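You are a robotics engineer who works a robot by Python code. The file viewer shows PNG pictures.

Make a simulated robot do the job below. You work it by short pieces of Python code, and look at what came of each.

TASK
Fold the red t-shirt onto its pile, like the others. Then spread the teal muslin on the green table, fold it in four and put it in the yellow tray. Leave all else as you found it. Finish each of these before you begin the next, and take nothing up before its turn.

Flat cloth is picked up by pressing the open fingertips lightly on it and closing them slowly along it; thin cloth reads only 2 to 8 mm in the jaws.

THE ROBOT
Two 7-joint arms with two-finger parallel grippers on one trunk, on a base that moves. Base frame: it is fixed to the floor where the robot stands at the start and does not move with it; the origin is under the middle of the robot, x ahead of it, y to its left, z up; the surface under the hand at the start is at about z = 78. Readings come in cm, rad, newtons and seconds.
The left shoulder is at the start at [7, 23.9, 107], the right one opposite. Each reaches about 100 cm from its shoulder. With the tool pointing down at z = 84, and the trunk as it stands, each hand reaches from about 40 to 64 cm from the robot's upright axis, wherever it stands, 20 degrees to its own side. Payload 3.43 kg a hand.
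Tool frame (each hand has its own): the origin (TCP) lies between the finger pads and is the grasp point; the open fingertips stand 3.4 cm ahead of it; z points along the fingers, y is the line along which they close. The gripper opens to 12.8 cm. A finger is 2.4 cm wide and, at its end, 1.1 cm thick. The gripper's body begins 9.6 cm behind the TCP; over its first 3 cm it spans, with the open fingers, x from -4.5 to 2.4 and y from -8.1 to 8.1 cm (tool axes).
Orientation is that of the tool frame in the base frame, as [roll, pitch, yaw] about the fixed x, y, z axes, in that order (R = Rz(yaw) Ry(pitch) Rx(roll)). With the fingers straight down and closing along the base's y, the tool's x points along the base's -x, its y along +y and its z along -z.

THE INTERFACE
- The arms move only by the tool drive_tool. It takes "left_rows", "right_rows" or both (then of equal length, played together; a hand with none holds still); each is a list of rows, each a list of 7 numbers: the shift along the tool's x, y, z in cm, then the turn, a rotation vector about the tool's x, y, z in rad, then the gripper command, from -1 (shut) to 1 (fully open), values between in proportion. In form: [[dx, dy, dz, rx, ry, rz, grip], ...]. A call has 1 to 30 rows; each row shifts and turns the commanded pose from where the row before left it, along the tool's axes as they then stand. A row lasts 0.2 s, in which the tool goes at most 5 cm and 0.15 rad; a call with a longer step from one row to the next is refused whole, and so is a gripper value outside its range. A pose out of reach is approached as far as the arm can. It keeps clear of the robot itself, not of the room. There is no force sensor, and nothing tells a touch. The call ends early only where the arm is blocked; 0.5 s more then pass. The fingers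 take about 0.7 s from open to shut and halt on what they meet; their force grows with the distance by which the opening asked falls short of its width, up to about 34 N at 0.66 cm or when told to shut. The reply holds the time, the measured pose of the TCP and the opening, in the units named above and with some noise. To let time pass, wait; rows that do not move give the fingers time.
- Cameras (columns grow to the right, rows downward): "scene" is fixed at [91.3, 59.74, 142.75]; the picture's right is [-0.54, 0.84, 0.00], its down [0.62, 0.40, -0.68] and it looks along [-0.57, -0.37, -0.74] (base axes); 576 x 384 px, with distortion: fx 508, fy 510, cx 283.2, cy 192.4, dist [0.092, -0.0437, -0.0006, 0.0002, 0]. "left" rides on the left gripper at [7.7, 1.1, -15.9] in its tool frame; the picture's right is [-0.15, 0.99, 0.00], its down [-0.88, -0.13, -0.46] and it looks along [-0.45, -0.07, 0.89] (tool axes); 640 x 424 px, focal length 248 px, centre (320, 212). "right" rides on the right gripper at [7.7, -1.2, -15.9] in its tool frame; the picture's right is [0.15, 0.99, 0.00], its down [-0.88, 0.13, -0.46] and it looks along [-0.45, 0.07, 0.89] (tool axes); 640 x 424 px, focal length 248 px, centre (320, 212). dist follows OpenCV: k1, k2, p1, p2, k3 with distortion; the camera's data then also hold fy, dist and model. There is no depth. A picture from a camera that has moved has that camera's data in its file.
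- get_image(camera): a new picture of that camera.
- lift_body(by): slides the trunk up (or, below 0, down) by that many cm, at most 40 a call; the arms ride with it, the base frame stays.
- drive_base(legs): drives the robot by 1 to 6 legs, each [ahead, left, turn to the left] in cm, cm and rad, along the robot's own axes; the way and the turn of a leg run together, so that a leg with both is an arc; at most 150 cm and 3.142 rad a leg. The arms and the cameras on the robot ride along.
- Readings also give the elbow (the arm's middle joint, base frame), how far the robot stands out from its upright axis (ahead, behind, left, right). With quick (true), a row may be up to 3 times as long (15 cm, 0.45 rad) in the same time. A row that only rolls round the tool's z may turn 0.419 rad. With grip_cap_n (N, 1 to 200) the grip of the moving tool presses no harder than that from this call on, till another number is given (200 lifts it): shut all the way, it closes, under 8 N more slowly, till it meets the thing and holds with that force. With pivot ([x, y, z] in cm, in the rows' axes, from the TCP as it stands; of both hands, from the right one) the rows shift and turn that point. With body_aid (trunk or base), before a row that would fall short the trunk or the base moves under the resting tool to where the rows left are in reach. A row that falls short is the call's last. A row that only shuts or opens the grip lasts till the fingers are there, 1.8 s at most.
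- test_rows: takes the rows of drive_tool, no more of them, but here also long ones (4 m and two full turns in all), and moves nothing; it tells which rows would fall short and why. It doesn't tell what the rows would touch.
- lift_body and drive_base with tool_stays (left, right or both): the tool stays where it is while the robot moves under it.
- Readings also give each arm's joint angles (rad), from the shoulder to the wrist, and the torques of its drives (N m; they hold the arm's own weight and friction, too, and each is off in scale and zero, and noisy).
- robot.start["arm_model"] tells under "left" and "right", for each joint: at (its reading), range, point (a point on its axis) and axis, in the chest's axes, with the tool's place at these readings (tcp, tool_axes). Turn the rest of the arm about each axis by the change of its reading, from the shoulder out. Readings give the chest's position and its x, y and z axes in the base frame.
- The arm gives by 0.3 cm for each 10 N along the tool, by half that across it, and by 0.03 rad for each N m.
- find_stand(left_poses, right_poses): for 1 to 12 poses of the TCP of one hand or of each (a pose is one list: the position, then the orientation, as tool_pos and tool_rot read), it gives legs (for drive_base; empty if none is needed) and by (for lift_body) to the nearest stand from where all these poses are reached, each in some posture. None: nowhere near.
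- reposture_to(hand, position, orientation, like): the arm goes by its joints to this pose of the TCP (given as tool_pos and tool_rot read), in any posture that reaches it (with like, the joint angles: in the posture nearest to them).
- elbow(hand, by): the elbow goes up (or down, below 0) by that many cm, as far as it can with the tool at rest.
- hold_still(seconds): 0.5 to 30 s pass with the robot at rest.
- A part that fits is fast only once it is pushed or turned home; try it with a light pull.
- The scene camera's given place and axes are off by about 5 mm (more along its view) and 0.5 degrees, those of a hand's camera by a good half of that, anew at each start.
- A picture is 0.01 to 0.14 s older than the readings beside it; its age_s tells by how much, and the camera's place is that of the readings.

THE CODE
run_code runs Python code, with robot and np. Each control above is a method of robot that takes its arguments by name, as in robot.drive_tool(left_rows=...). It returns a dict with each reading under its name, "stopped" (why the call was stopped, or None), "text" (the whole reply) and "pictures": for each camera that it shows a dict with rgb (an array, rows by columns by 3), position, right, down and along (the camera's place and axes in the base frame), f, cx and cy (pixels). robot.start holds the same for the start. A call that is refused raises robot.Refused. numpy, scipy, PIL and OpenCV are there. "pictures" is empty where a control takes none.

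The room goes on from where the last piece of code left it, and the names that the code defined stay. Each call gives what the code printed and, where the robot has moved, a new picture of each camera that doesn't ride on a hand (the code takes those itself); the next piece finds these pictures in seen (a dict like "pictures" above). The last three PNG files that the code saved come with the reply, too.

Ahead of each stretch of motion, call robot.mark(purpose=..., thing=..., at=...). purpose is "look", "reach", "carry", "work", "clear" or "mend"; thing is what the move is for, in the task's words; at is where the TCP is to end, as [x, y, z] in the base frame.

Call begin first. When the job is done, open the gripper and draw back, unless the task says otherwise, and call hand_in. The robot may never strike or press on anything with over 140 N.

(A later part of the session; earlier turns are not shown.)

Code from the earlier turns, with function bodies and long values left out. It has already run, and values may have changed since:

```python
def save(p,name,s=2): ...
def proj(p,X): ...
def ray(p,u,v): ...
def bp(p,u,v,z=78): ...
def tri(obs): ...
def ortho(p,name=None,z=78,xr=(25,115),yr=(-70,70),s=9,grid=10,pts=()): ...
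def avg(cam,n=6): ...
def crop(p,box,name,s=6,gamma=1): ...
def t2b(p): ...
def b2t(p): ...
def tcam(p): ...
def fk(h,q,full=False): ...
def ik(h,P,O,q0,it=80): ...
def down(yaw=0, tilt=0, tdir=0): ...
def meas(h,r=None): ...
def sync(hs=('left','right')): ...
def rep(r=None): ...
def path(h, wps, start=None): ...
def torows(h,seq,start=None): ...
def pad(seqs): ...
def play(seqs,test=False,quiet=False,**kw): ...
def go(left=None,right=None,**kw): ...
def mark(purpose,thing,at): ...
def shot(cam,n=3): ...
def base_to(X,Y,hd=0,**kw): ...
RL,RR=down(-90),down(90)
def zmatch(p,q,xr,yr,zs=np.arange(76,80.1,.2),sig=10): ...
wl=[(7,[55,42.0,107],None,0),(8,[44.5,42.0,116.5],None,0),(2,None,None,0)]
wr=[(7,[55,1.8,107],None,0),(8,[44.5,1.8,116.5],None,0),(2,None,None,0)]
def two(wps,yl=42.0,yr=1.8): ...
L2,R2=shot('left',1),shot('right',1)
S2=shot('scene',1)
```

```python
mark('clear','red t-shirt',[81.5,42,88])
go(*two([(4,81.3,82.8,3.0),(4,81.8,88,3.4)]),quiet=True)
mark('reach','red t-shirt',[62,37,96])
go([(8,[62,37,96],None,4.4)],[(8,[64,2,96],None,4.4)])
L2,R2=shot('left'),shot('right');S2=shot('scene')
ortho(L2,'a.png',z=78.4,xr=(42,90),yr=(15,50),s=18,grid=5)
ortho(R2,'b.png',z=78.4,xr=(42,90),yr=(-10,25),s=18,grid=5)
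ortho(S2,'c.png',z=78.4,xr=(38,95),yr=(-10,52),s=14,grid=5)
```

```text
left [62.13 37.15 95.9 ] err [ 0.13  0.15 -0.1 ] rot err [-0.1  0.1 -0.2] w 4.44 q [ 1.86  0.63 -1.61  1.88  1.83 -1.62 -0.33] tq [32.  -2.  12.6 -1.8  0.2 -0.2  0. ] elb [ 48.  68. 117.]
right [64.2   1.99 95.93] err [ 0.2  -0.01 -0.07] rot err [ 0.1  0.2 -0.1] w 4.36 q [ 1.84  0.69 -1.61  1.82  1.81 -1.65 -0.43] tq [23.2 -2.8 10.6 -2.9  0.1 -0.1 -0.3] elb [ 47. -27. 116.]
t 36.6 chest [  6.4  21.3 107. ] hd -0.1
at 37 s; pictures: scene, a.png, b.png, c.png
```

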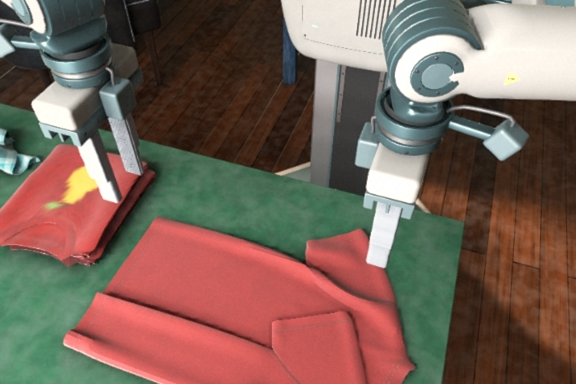

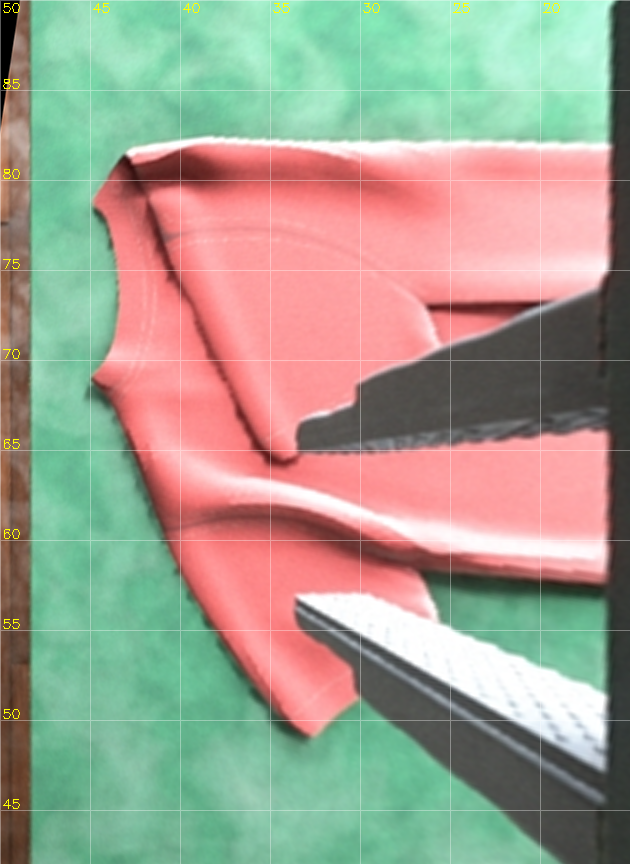

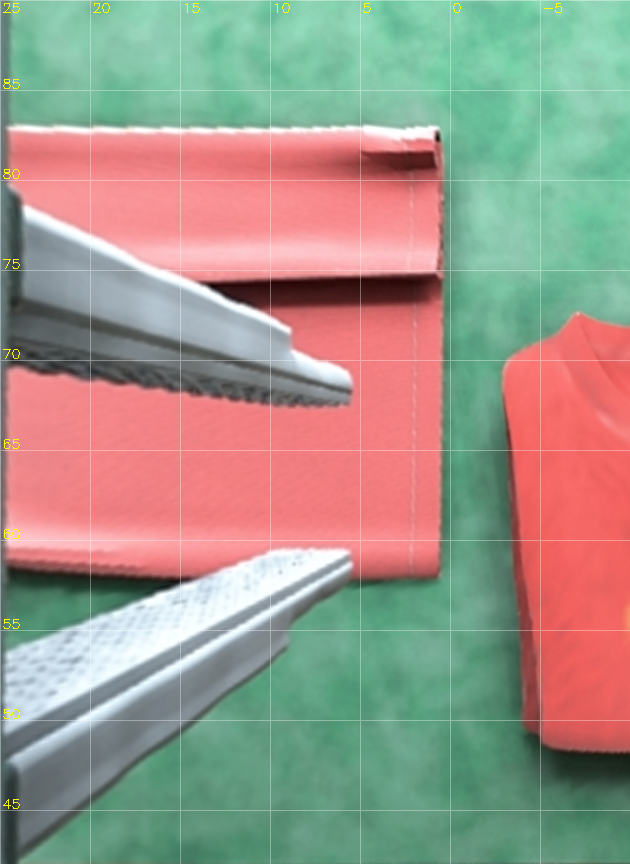

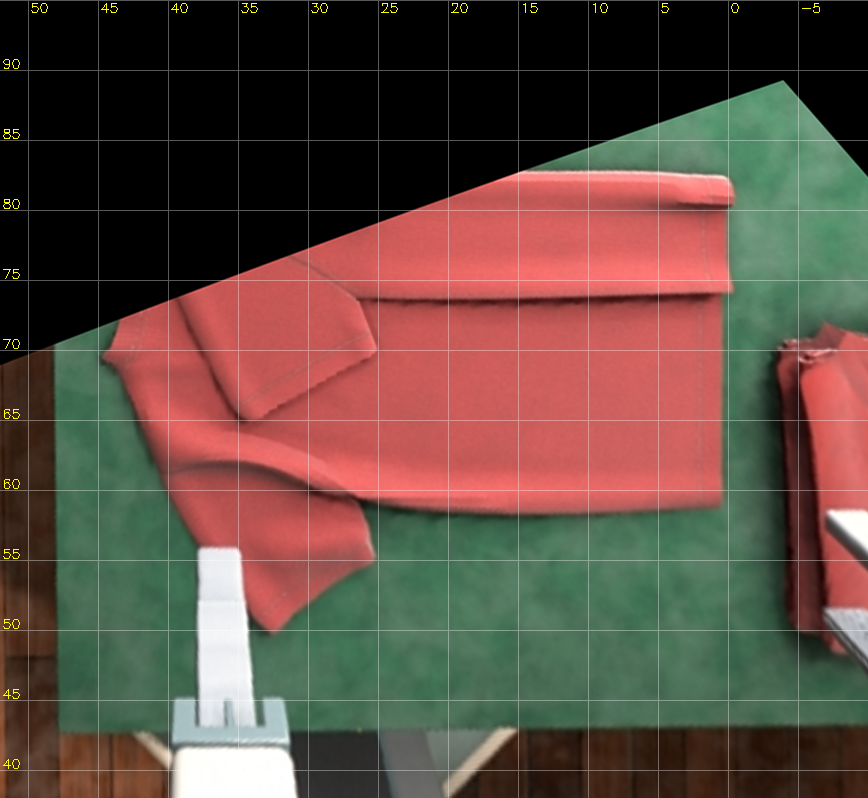

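```python
def tp(n,tip,R,w): return (n,np.array(tip,float)-3.4*R[:,2],R,w)
mark('reach','red t-shirt',[52.3,33.3,81.45])
go([tp(6,[52.4,33.3,81.5],RL,3.2),tp(4,[52.2,33.3,78.05],RL,3.2)],[tp(6,[60.1,1.9,81.5],RR,3.0),tp(4,[60.0,1.9,78.05],RR,3.0)])
L2,R2=shot('left',1),shot('right',1)
crop(L2,(200,90,440,290),'a.png',4);crop(R2,(200,90,440,290),'b.png',4)
```

```text
left [52.28 33.43 81.62] err [0.08 0.13 0.17] rot err [ 0.2 -0.3 -0.1] w 3.24 q [ 1.66  0.6  -1.74  2.22  1.56 -1.44  0.04] tq [26.  -0.3  8.4  0.6  0.4 -0.2  0. ] elb [ 50.  67. 110.]
right [60.11  1.9  81.65] err [ 0.11 -0.    0.2 ] rot err [ 0.  0. -0.] w 2.96 q [ 1.64  0.74 -1.71  2.01  1.58 -1.46 -0.3 ] tq [19.  -0.9  8.4 -0.8  0.  -0.1 -0.3] elb [ 47. -29. 109.]
t 39.0 chest [  6.2  21.3 107. ] hd -0.1
at 39 s; pictures: scene, a.png, b.png
```

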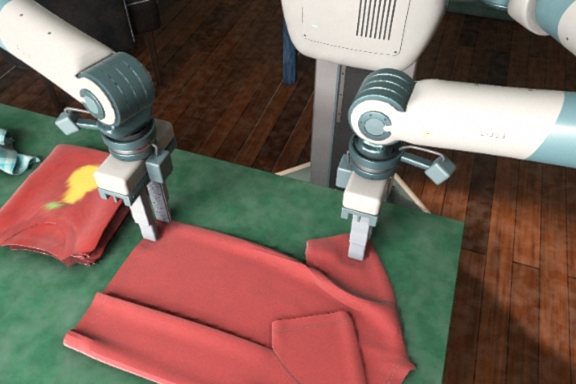

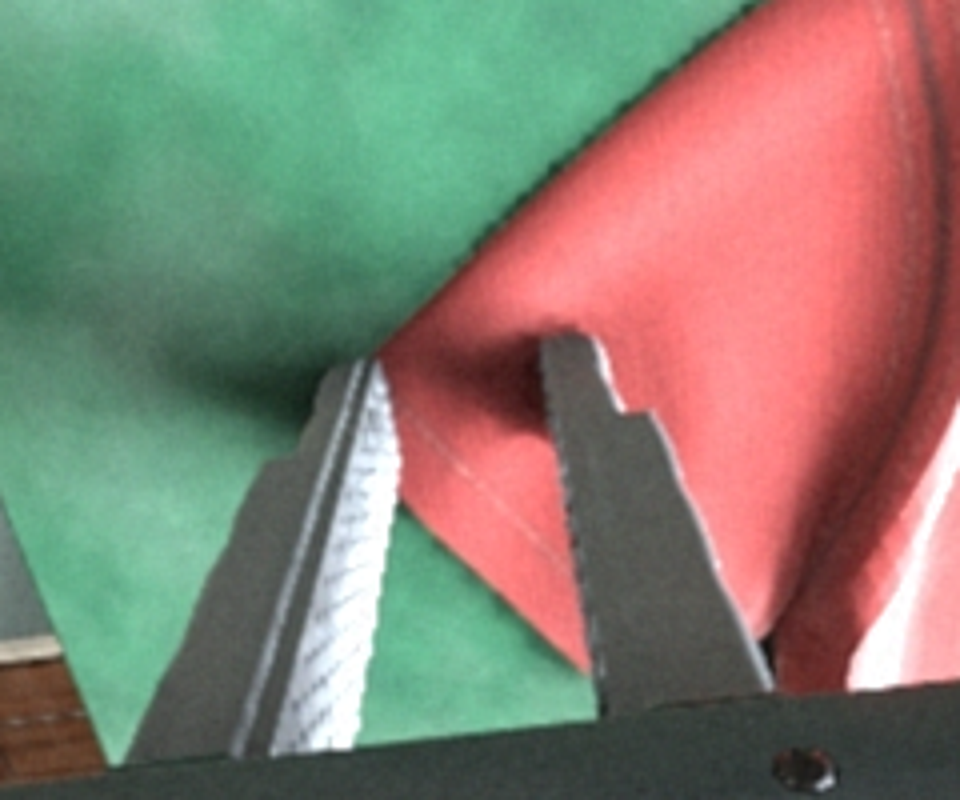

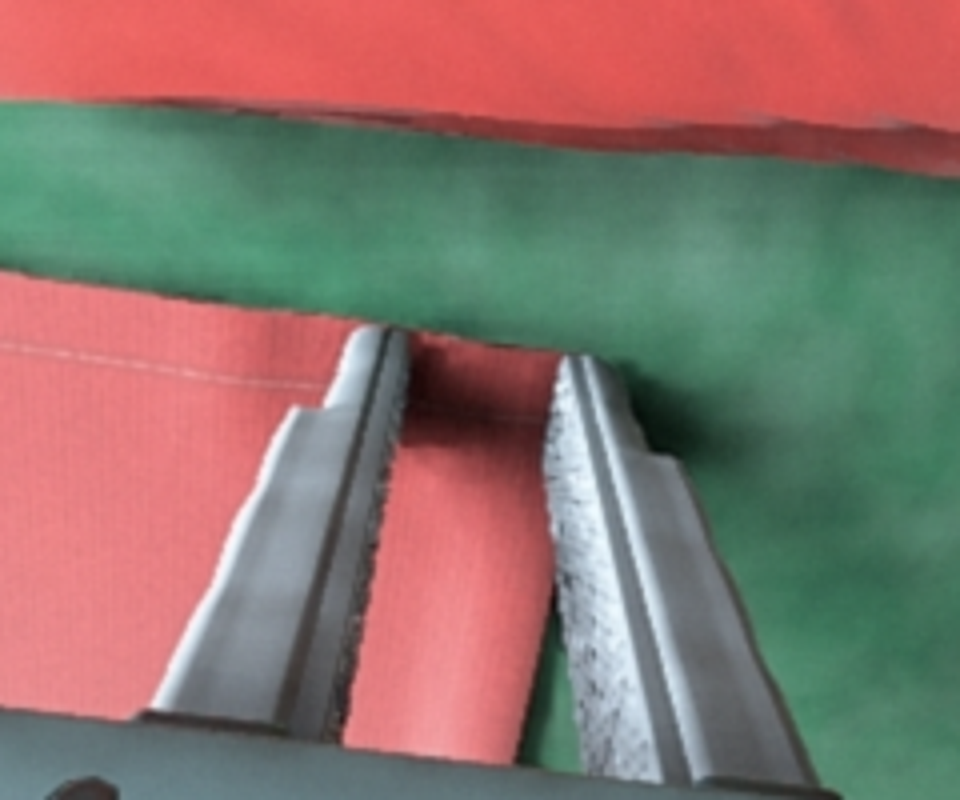

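```python
mark('work','red t-shirt',[77,34,83.6])
r=go([tp(7,[53.5,33.3,78.05],RL,0),(2,None,None,0)],[tp(7,[61.2,1.9,78.05],RR,0),(2,None,None,0)])
if min(r['left_grip_width'],r['right_grip_width'])>.2:
    def dl(t): return down(-90,t,180)
    def dr(t): return down(90,t,180)
    wl=[tp(4,[54.6,33.4,83.3],dl(0),0),tp(4,[59.2,33.6,88],dl(0),0),tp(3,[65,33.8,89.4],dl(3),0),tp(3,[70.5,33.9,87.9],dl(6),0),tp(3,[74.5,34,84.2],dl(9),0),tp(4,[76.3,34,80.4],dl(12),0)]
    wr=[tp(4,[61.3,1.9,80.6],dr(0),0),tp(4,[62.6,1.9,82.3],dr(3),0),tp(3,[64.5,1.9,82.9],dr(9),0),tp(3,[66.3,1.9,82.4],dr(15),0),tp(3,[67.6,1.9,81.2],dr(21),0),tp(4,[68.3,1.9,79.8],dr(27),0)]
    go(wl,wr,test=True)
    go(wl,wr)
L2,R2=shot('left',1),shot('right',1)
crop(L2,(120,60,520,300),'a.png',3);crop(R2,(120,60,520,300),'b.png',3); S2=shot('scene',1); ortho(S2,'c.png',z=78.6,xr=(38,95),yr=(-10,52),s=14,grid=5)
```

```text
left [53.54 33.41 81.61] err [0.04 0.11 0.16] rot err [-0.2 -0.2  0.2] w 0.2 q [ 1.66  0.6  -1.73  2.18  1.56 -1.44  0.  ] tq [27.6 -0.6  8.6 -0.4 -0.8 -0.   0. ] elb [ 50.  67. 110.]
right [61.25  1.91 81.65] err [0.05 0.01 0.2 ] rot err [ 0.1 -0.2  0.1] w 0.24 q [ 1.64  0.73 -1.71  1.98  1.58 -1.46 -0.33] tq [20.  -0.5  8.8 -1.1 -0.3  0.2 -0.3] elb [ 47. -29. 109.]
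t 41.5 chest [  6.2  21.3 107. ] hd -0.1
at 42 s; pictures: scene, a.png, b.png, c.png
```

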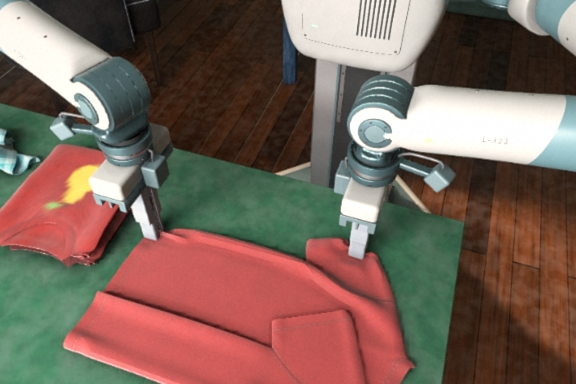

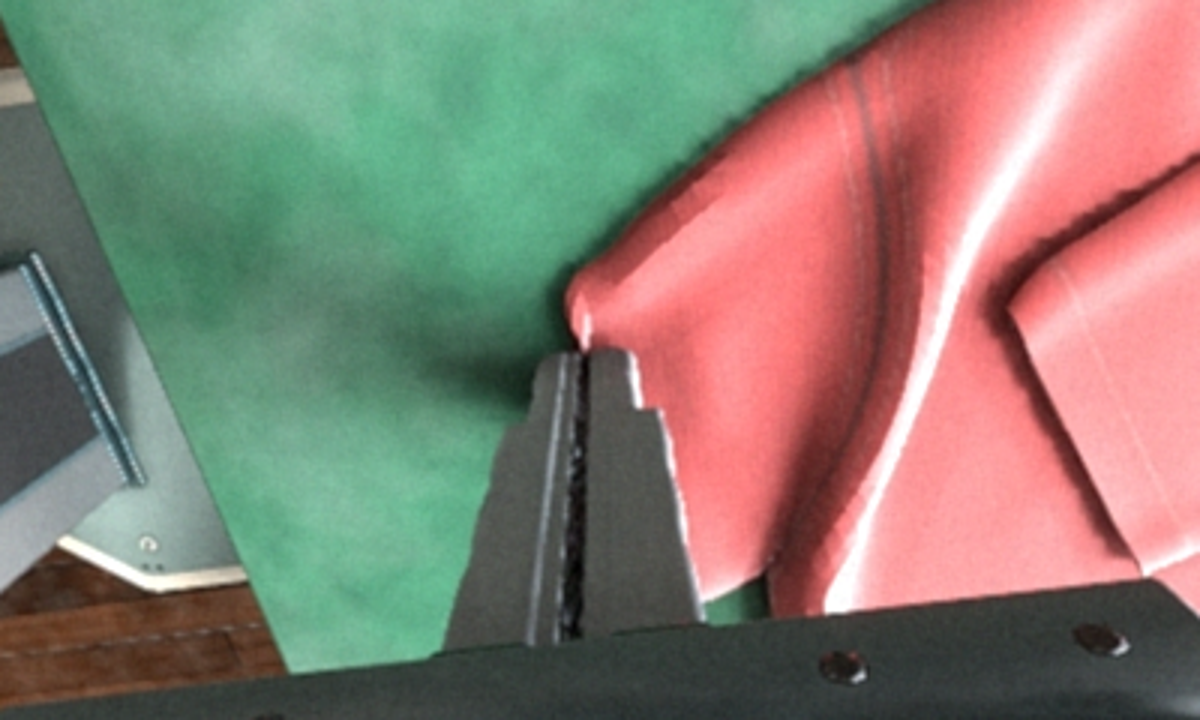

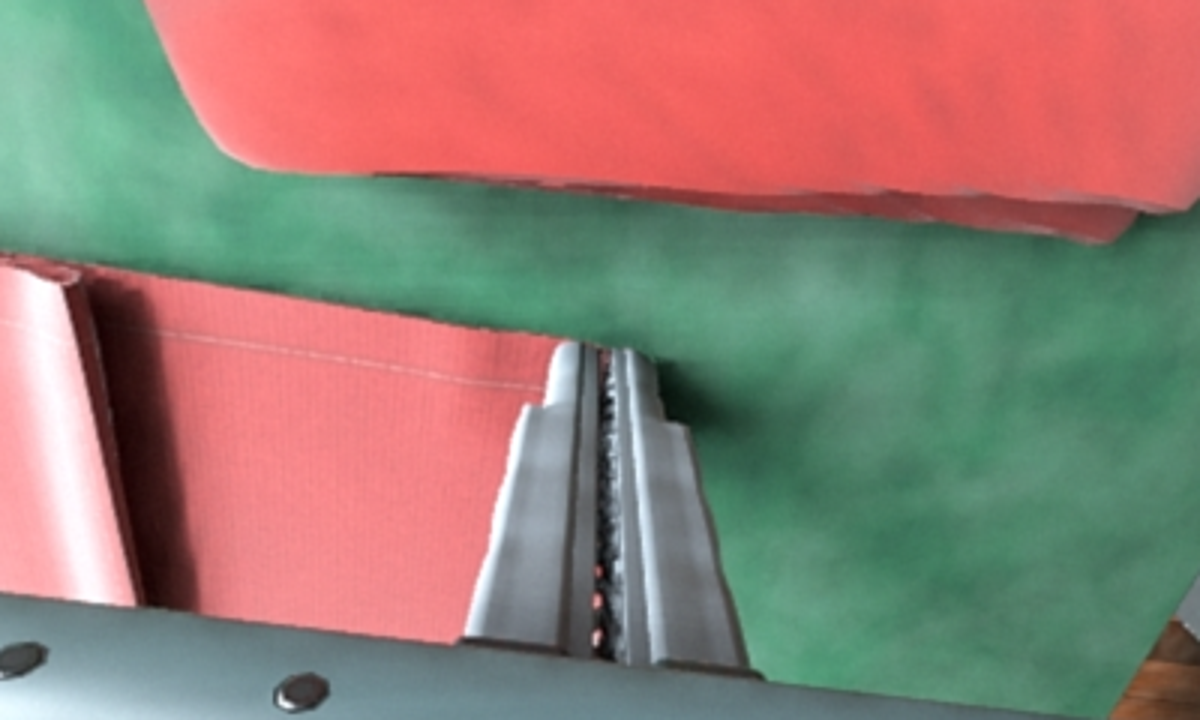

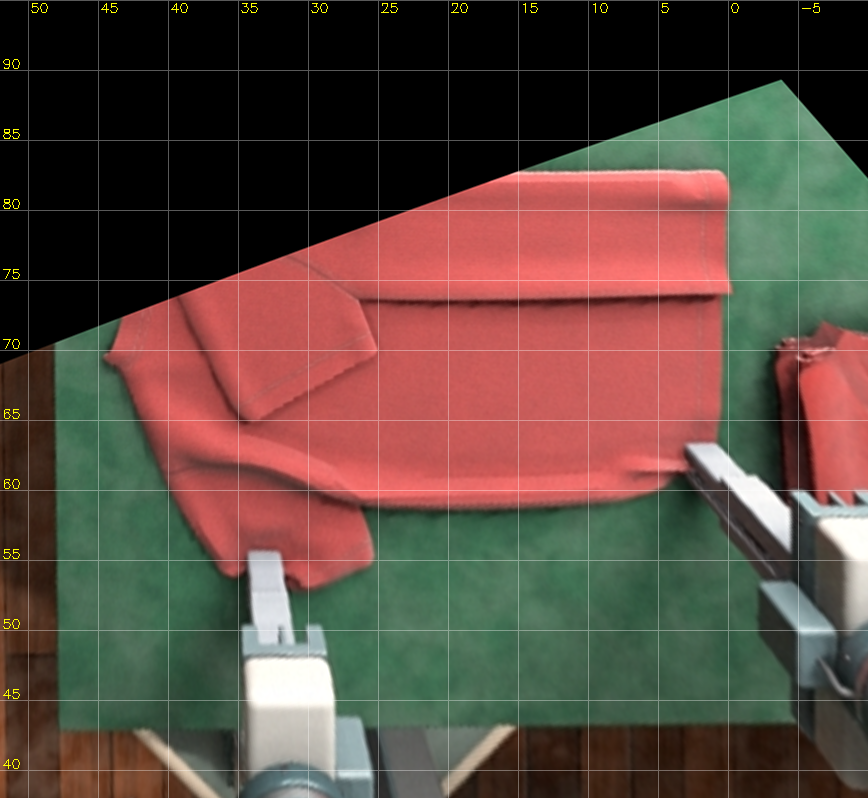

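```python
def dl(t): return down(-90,t,180)
def dr(t): return down(90,t,180)
wl=[tp(4,[54.6,33.4,83.3],dl(0),0),tp(4,[59.2,33.6,88],dl(0),0),tp(3,[65,33.8,89.4],dl(3),0),tp(3,[70.5,33.9,87.9],dl(6),0),tp(3,[74.5,34,84.2],dl(9),0),tp(4,[76.3,34,80.4],dl(12),0)]
wr=[tp(4,[61.3,1.9,80.6],dr(0),0),tp(4,[62.6,1.9,82.3],dr(3),0),tp(3,[64.5,1.9,82.9],dr(9),0),tp(3,[66.3,1.9,82.4],dr(15),0),tp(3,[67.6,1.9,81.2],dr(21),0),tp(4,[68.3,1.9,79.8],dr(27),0)]
go(wl,wr,test=True)
go(wl,wr)
L2,R2=shot('left',1),shot('right',1)
crop(L2,(120,60,520,300),'a.png',3);crop(R2,(120,60,520,300),'b.png',3); S2=shot('scene',1); ortho(S2,'c.png',z=78.6,xr=(38,95),yr=(-10,52),s=14,grid=5)
```

```text
left rows 21 max step 2.18 0.017
right rows 21 max step 0.84 0.035
every row is in reach
left [77.14 34.11 83.63] err [ 0.13  0.11 -0.1 ] rot err [ 0.1 -0.2  0. ] w 0.2 q [ 1.62  0.3  -1.7   1.06  1.81 -1.65 -0.82] tq [41.  -0.3 10.7 -0.8  0.3 -0.4 -0. ] elb [ 55.  55. 109.]
right [69.99  1.87 82.79] err [ 0.15 -0.03 -0.04] rot err [ 0.   0.  -0.2] w 0.24 q [ 1.59  0.44 -1.7   1.18  1.95 -1.81 -0.82] tq [28.4 -0.8 10.  -2.4  0.4 -0.5 -0.2] elb [ 53. -18. 108.]
t 46.4 chest [  6.5  21.3 107.3] hd -0.1
at 46 s; pictures: scene, a.png, b.png, c.png
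```

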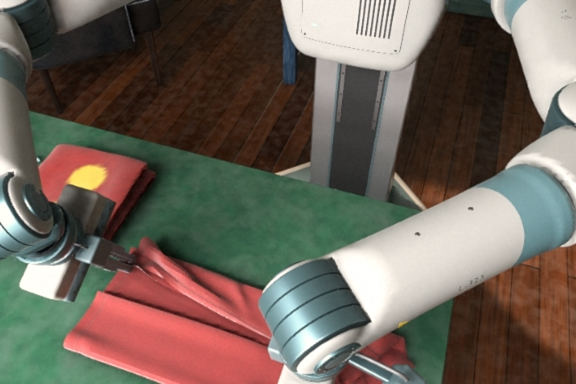

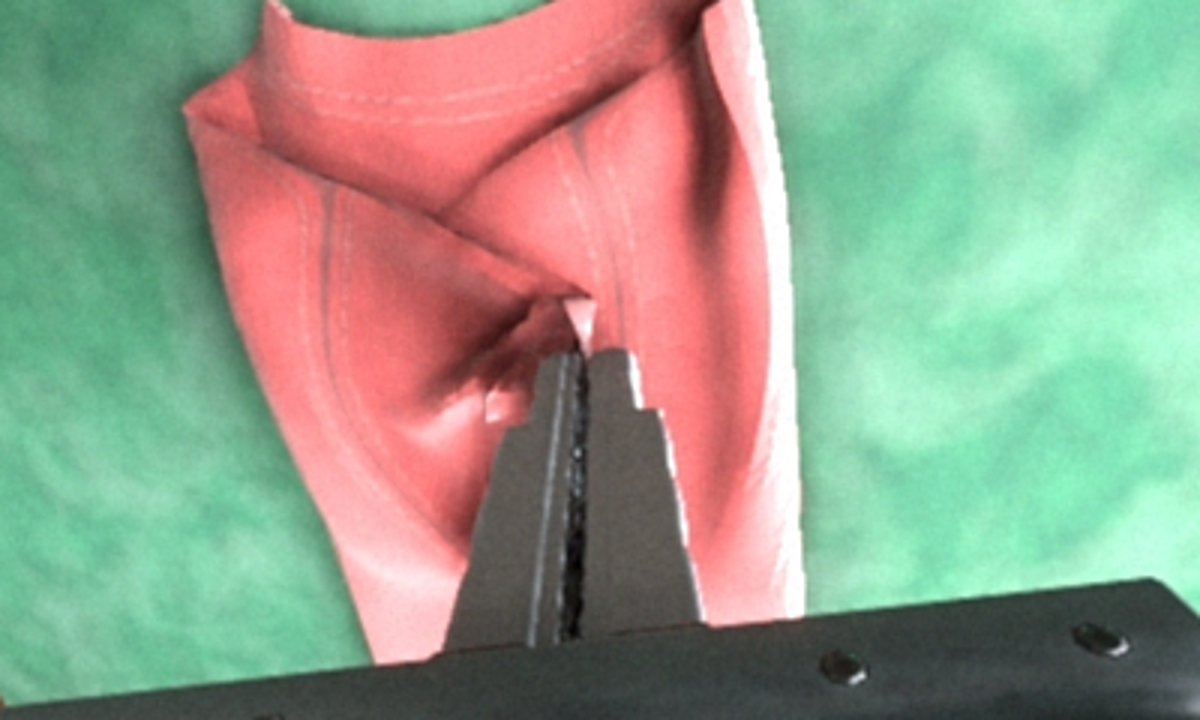

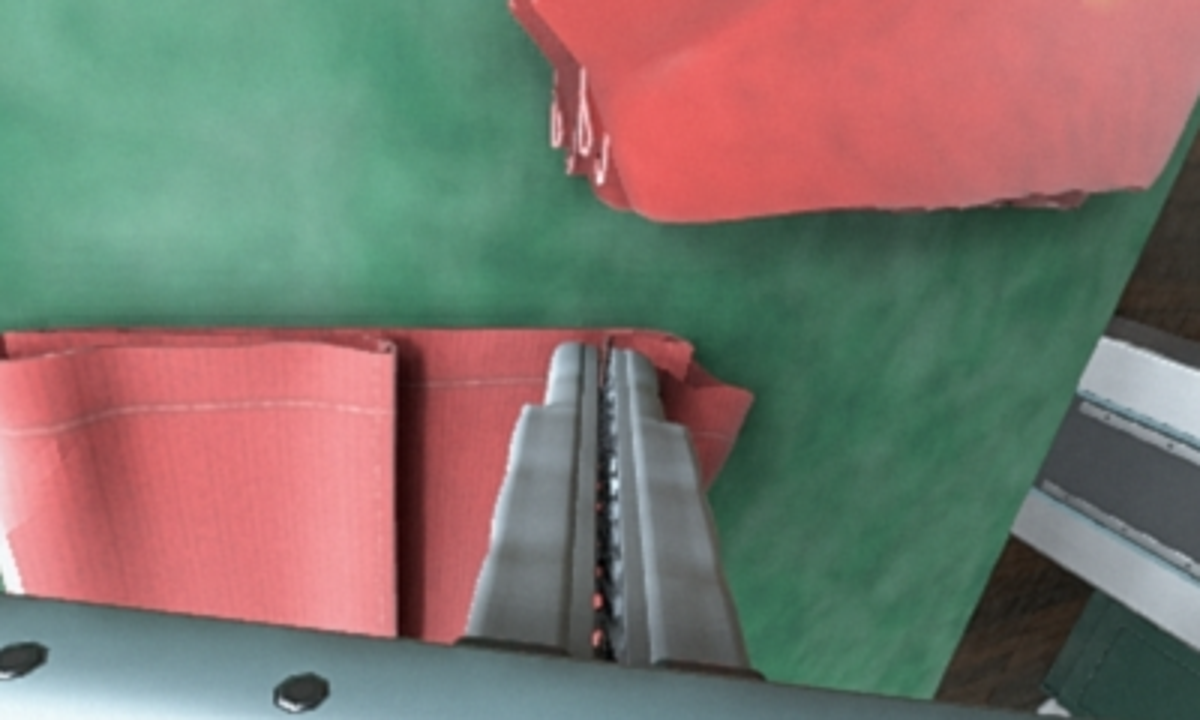

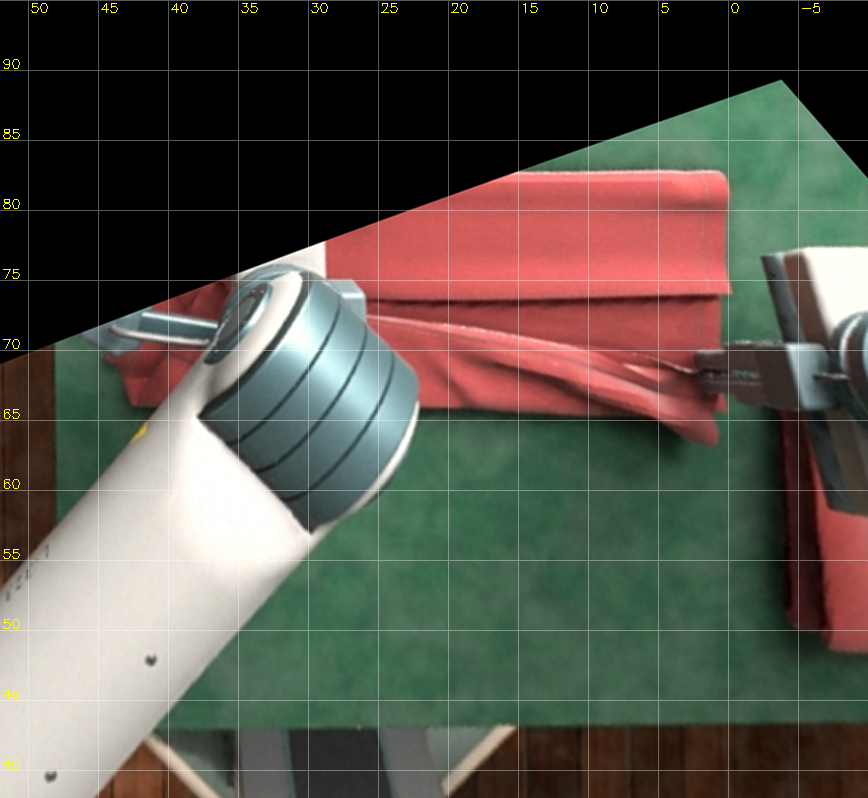

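```python
S2=shot('scene',6);R2=shot('right',6);L2=shot('left',6)
crop(S2,(100,215,280,350),'a.png',7,.8);crop(R2,(285,140,405,240),'b.png',10,.8);crop(L2,(200,100,360,260),'c.png',6,1)
```

```text
at 46 s; pictures: a.png, b.png, c.png
```

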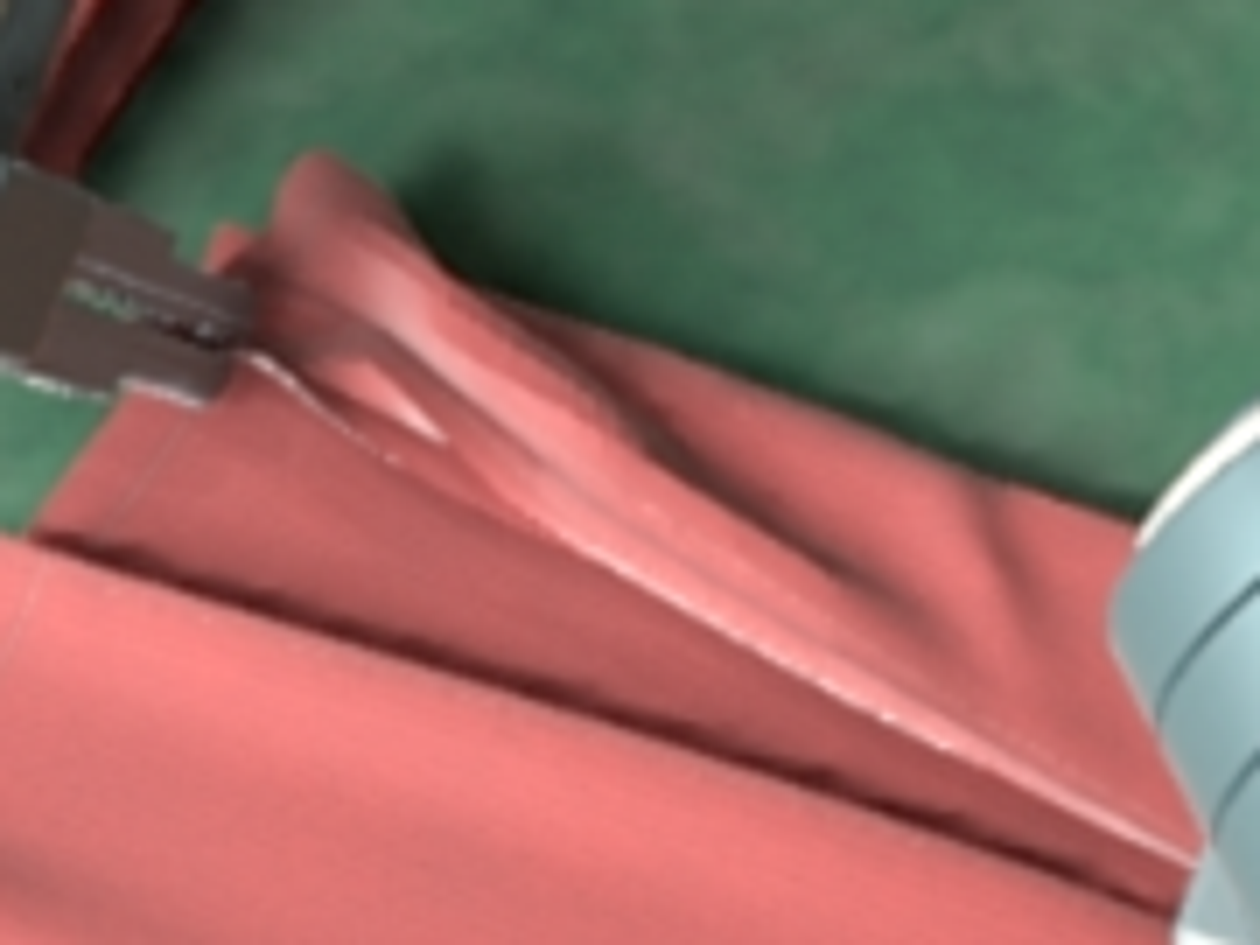

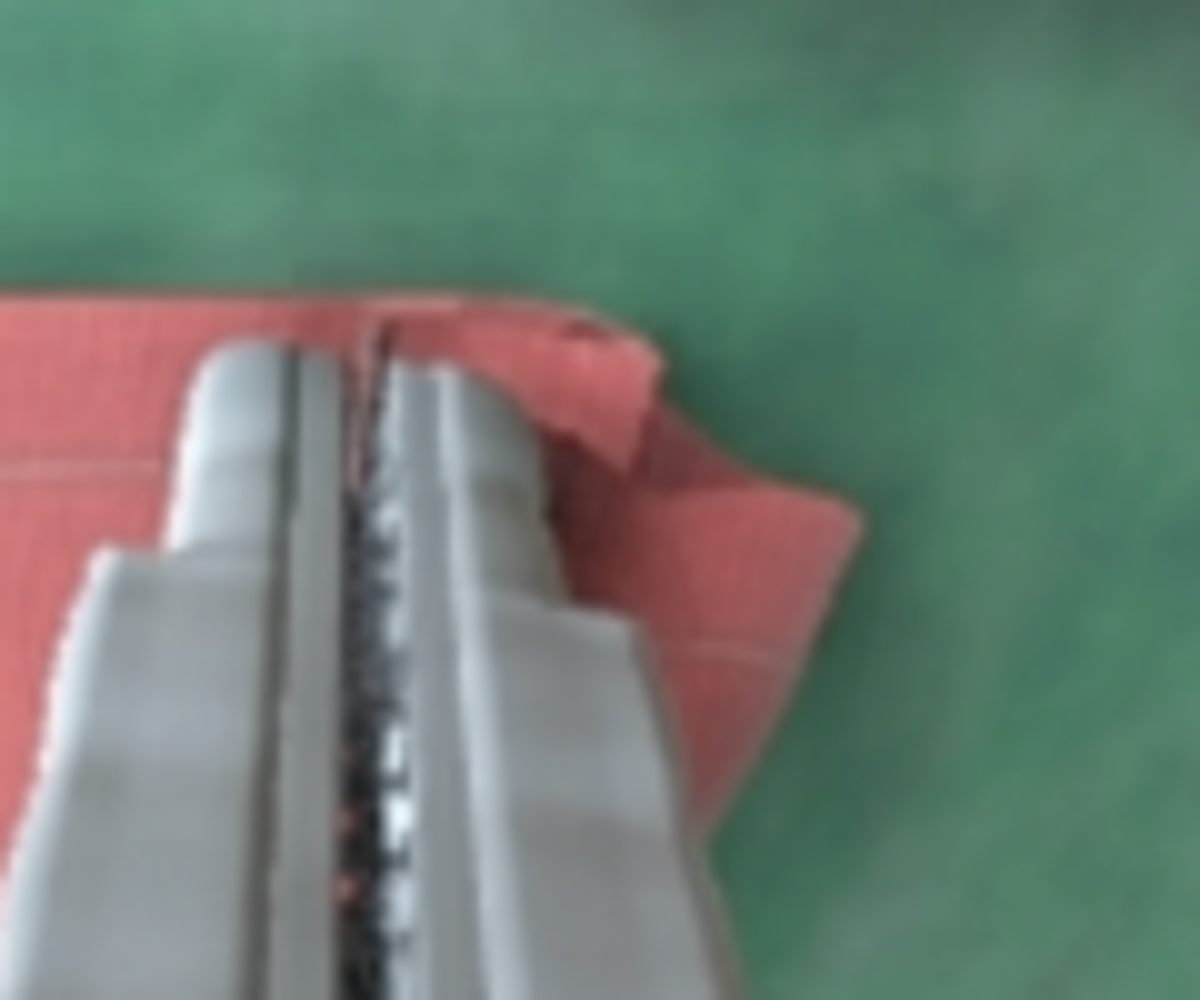

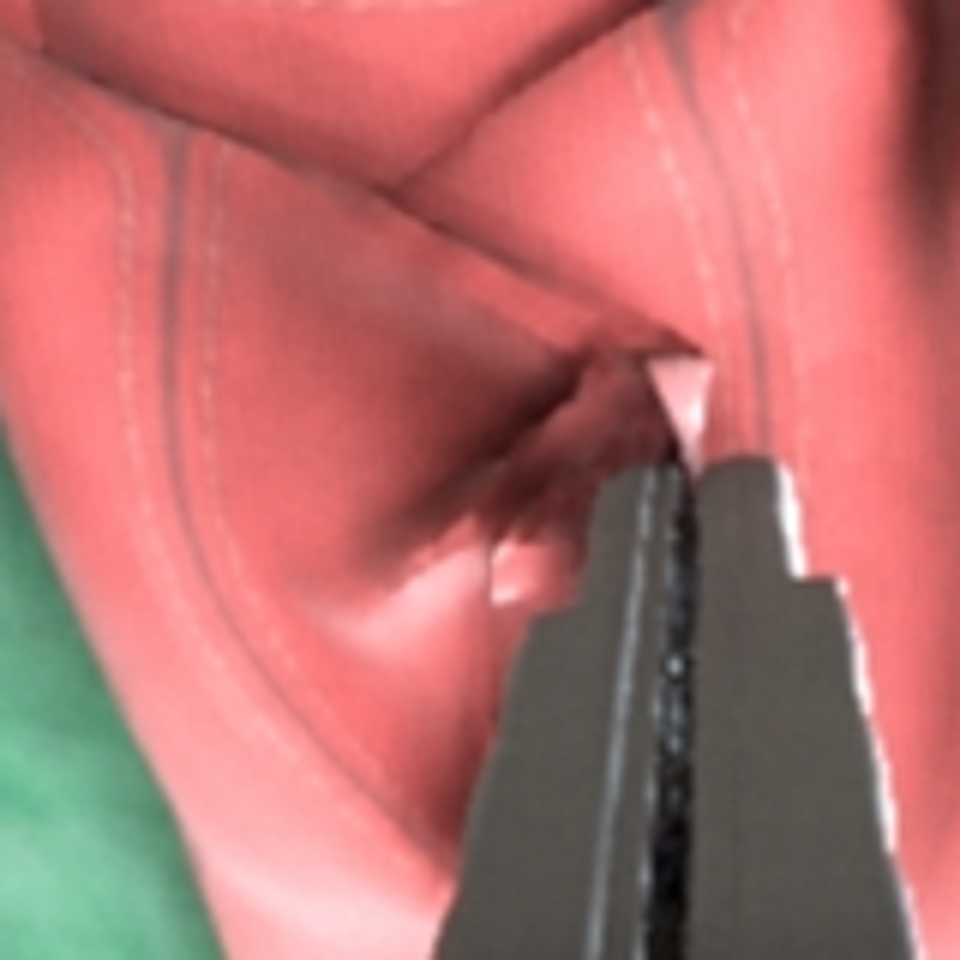

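```python
mark('work','red t-shirt',[71.5,1.9,83])
go([tp(3,[76.5,34.2,80.4],dl(12),0)],[tp(3,[70.2,1.7,80.0],dr(27),0)],quiet=True)
mark('clear','red t-shirt',[73,3,94])
go([tp(4,[78.0,34.2,80.8],dl(10),2.6),tp(3,[79,34.5,84],dl(5),3.4),(6,[74,38,96],RL,4.4)],
   [tp(4,[71.5,1.7,80.6],dr(22),2.4),tp(3,[73,1.7,84],dr(12),3.4),(6,[72,3,94],RR,4.4)])
def look(zz=78.8,xr=(55,92)):
    global L2,R2,S2
    L2,R2=shot('left'),shot('right');S2=shot('scene')
    ortho(L2,'a.png',z=zz,xr=xr,yr=(15,50),s=22,grid=5)
    ortho(R2,'b.png',z=zz,xr=xr,yr=(-10,25),s=22,grid=5)
    ortho(S2,'c.png',z=zz,xr=(45,92),yr=(-10,52),s=16,grid=5)
look()
```

```text
left [74.13 38.16 95.86] err [ 0.13  0.16 -0.14] rot err [ 0.1 -0.   0. ] w 4.4 q [ 1.82  0.5  -1.63  1.43  1.77 -1.65 -0.64] tq [37.4 -1.8 11.8 -1.1  0.1 -0.2 -0. ] elb [ 51.  63. 116.]
right [72.14  2.97 94.  ] err [ 0.14 -0.03  0.  ] rot err [-0.2 -0.1 -0.1] w 4.44 q [ 1.8   0.56 -1.65  1.54  1.76 -1.62 -0.6 ] tq [25.9 -2.  10.9 -2.4  0.1 -0.1 -0.3] elb [ 50. -23. 115.]
t 50.7 chest [  6.4  21.3 106.9] hd -0.1
at 51 s; pictures: scene, a.png, b.png, c.png
```

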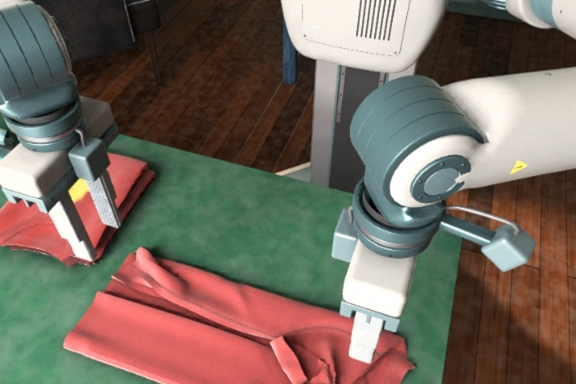

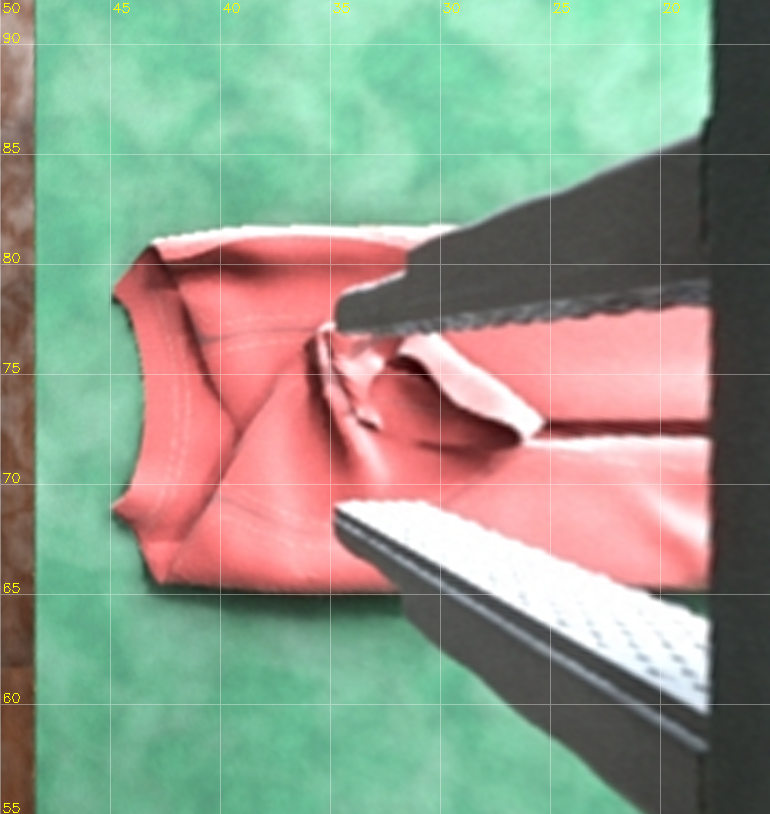

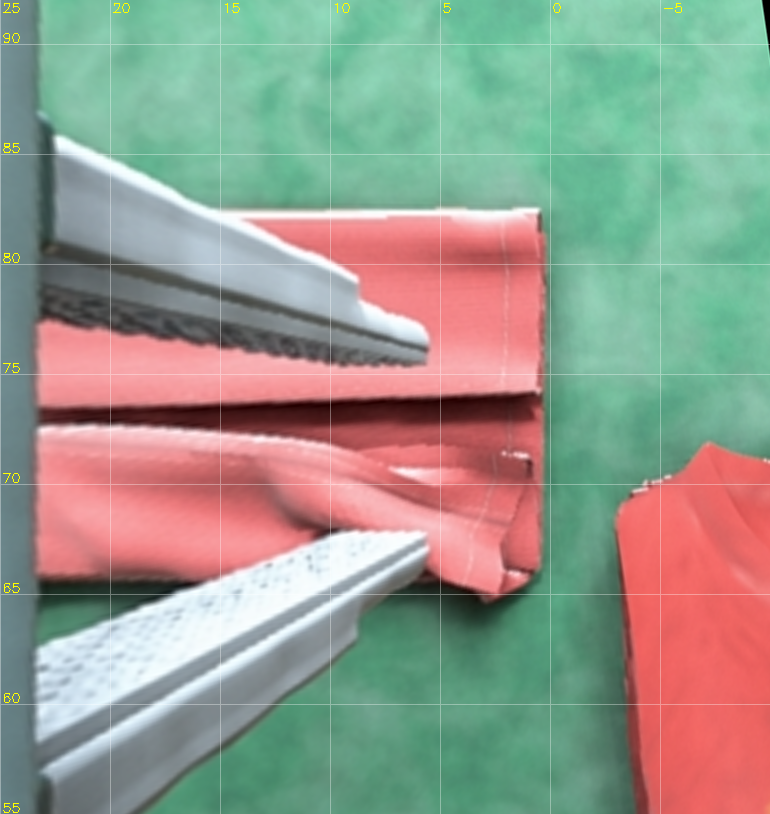

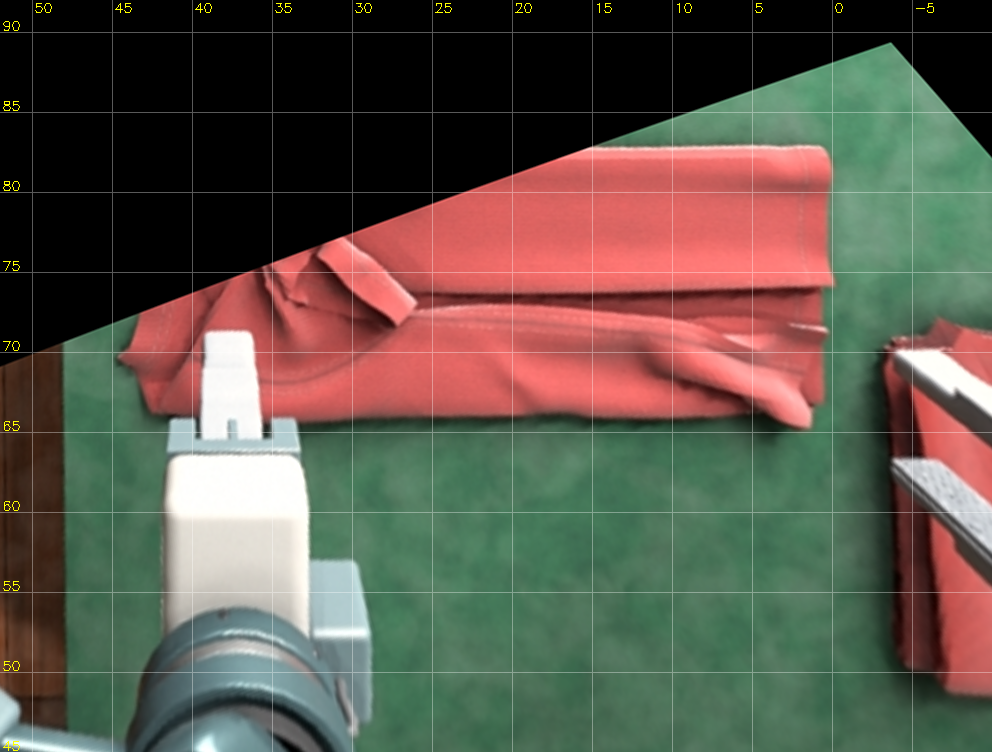

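```python
crop(L2,(240,110,420,270),'a.png',6,1.3);crop(R2,(240,110,420,270),'b.png',6,1.2);crop(S2,(230,290,430,384),'c.png',6,.9)
print(tri([(R2,*proj(R2,[64.7,2.8,78.8])),(S2,*proj(S2,[65.3,1.7,78.8]))]))
print(tri([(L2,*proj(L2,[72.5,25.5,78.8])),(S2,*proj(S2,[73,26,78.8]))]))
print(tri([(L2,*proj(L2,[72.7,32.9,78.8])),(S2,*proj(S2,[73.1,33.3,78.8]))]))
```

```text
(array([65.42249624,  2.36739371, 79.84619476]), [array([-3.1, -1.9]), array([ 2. , -2.3])])
(array([72.73003028, 25.78958448, 78.82448768]), [array([ 1.2, -1.7]), array([-0.7, -2.4])])
(array([72.85920305, 33.09545393, 78.71402169]), [array([ 0.9, -1.6]), array([-1. , -1.9])])
at 51 s; pictures: a.png, b.png, c.png
```

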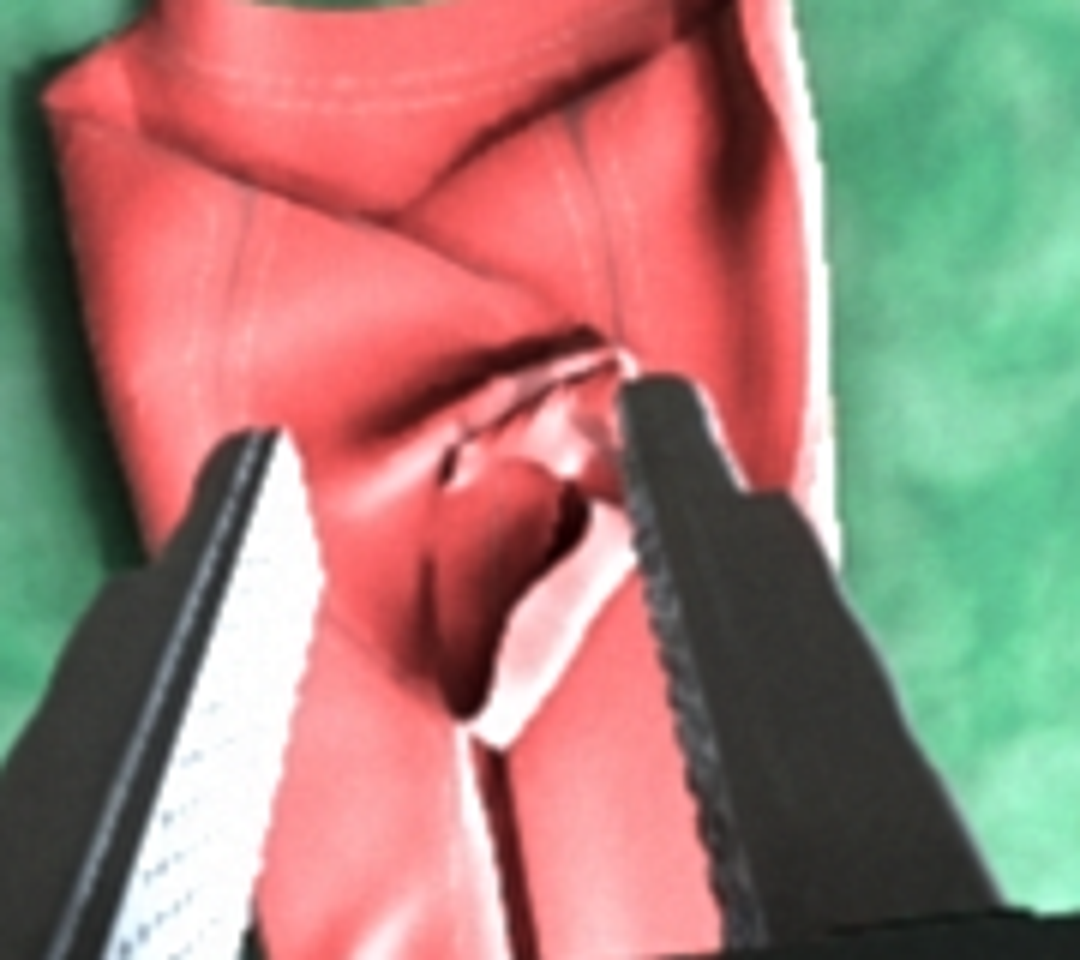

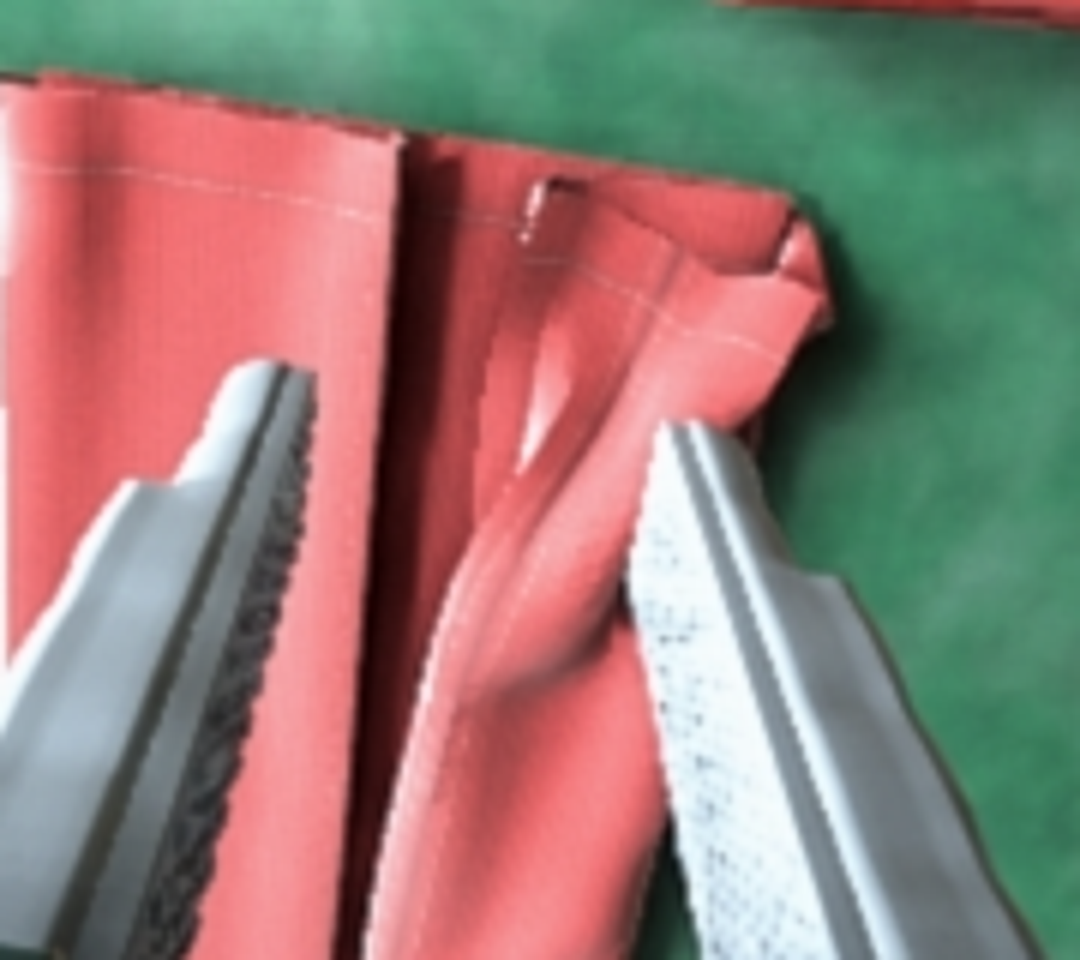

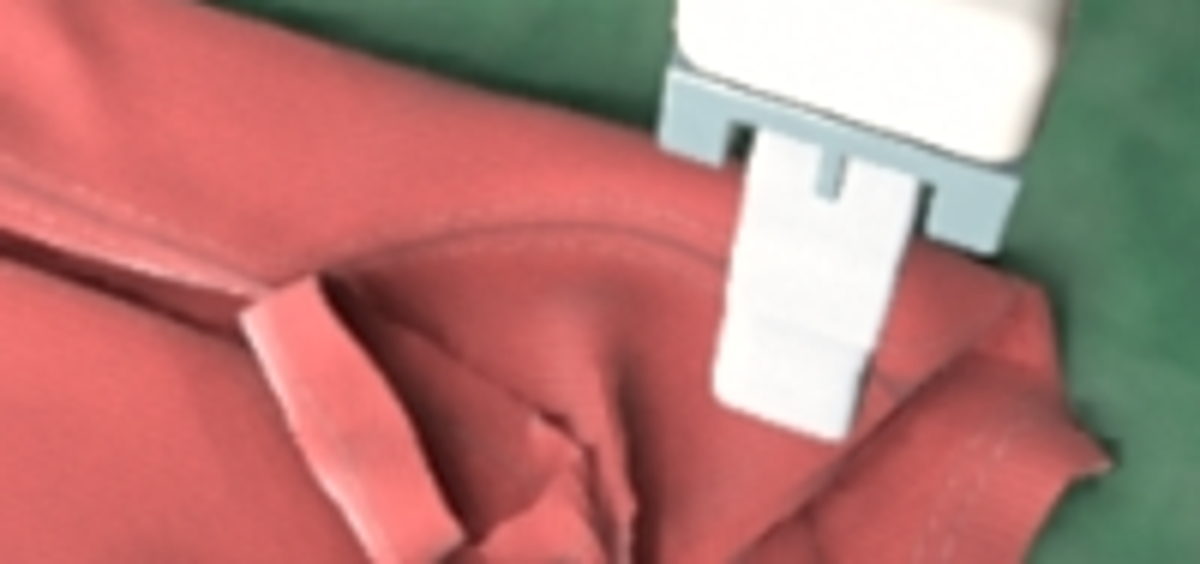

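```python
mark('work','red t-shirt',[74,32.6,82.5])
go([tp(6,[69.6,32.4,82],RL,.8),tp(3,[69.4,32.3,79.05],RL,.8),tp(9,[73.7,32.7,79.15],RL,9.4)],quiet=False)
mark('clear','red t-shirt',[75,36,94])
go([tp(3,[73.9,32.8,83],RL,9.4),(5,[75,34,94],RL,9)])
look()
crop(L2,(220,90,440,270),'b.png',5,1.3)
```

```text
left [73.82 32.8  82.52] err [ 0.12  0.1  -0.03] rot err [-0.   0.4  0. ] w 9.36 q [ 1.64  0.42 -1.71  1.45  1.65 -1.48 -0.55] tq [37.9 -0.8 12.1 -0.3 -0.2  0.1  0.1] elb [ 53.  60. 110.]
right [72.13  2.96 93.97] err [ 0.13 -0.04 -0.03] rot err [-0.1 -0.  -0.1] w 4.44 q [ 1.8   0.56 -1.65  1.54  1.76 -1.63 -0.6 ] tq [25.2 -1.6 10.7 -1.9  0.1  0.  -0.2] elb [ 50. -23. 116.]
t 59.6 chest [  6.4  21.2 107. ] hd -0.1
left [75.17 34.11 93.97] err [ 0.17  0.11 -0.03] rot err [-0.   0.2  0.1] w 9.0 q [ 1.79  0.41 -1.65  1.37  1.76 -1.62 -0.62] tq [38.  -1.2 11.8 -1.4  0.2 -0.2 -0.1] elb [ 52.  60. 116.]
right [72.12  2.97 93.98] err [ 0.12 -0.03 -0.02] rot err [-0.1 -0.  -0.1] w 4.44 q [ 1.8   0.56 -1.65  1.54  1.76 -1.62 -0.6 ] tq [25.7 -1.1 10.6 -1.6  0.   0.  -0.2] elb [ 50. -23. 116.]
t 62.3 chest [  6.4  21.3 107. ] hd -0.1
at 62 s; pictures: scene, a.png, c.png, b.png
```

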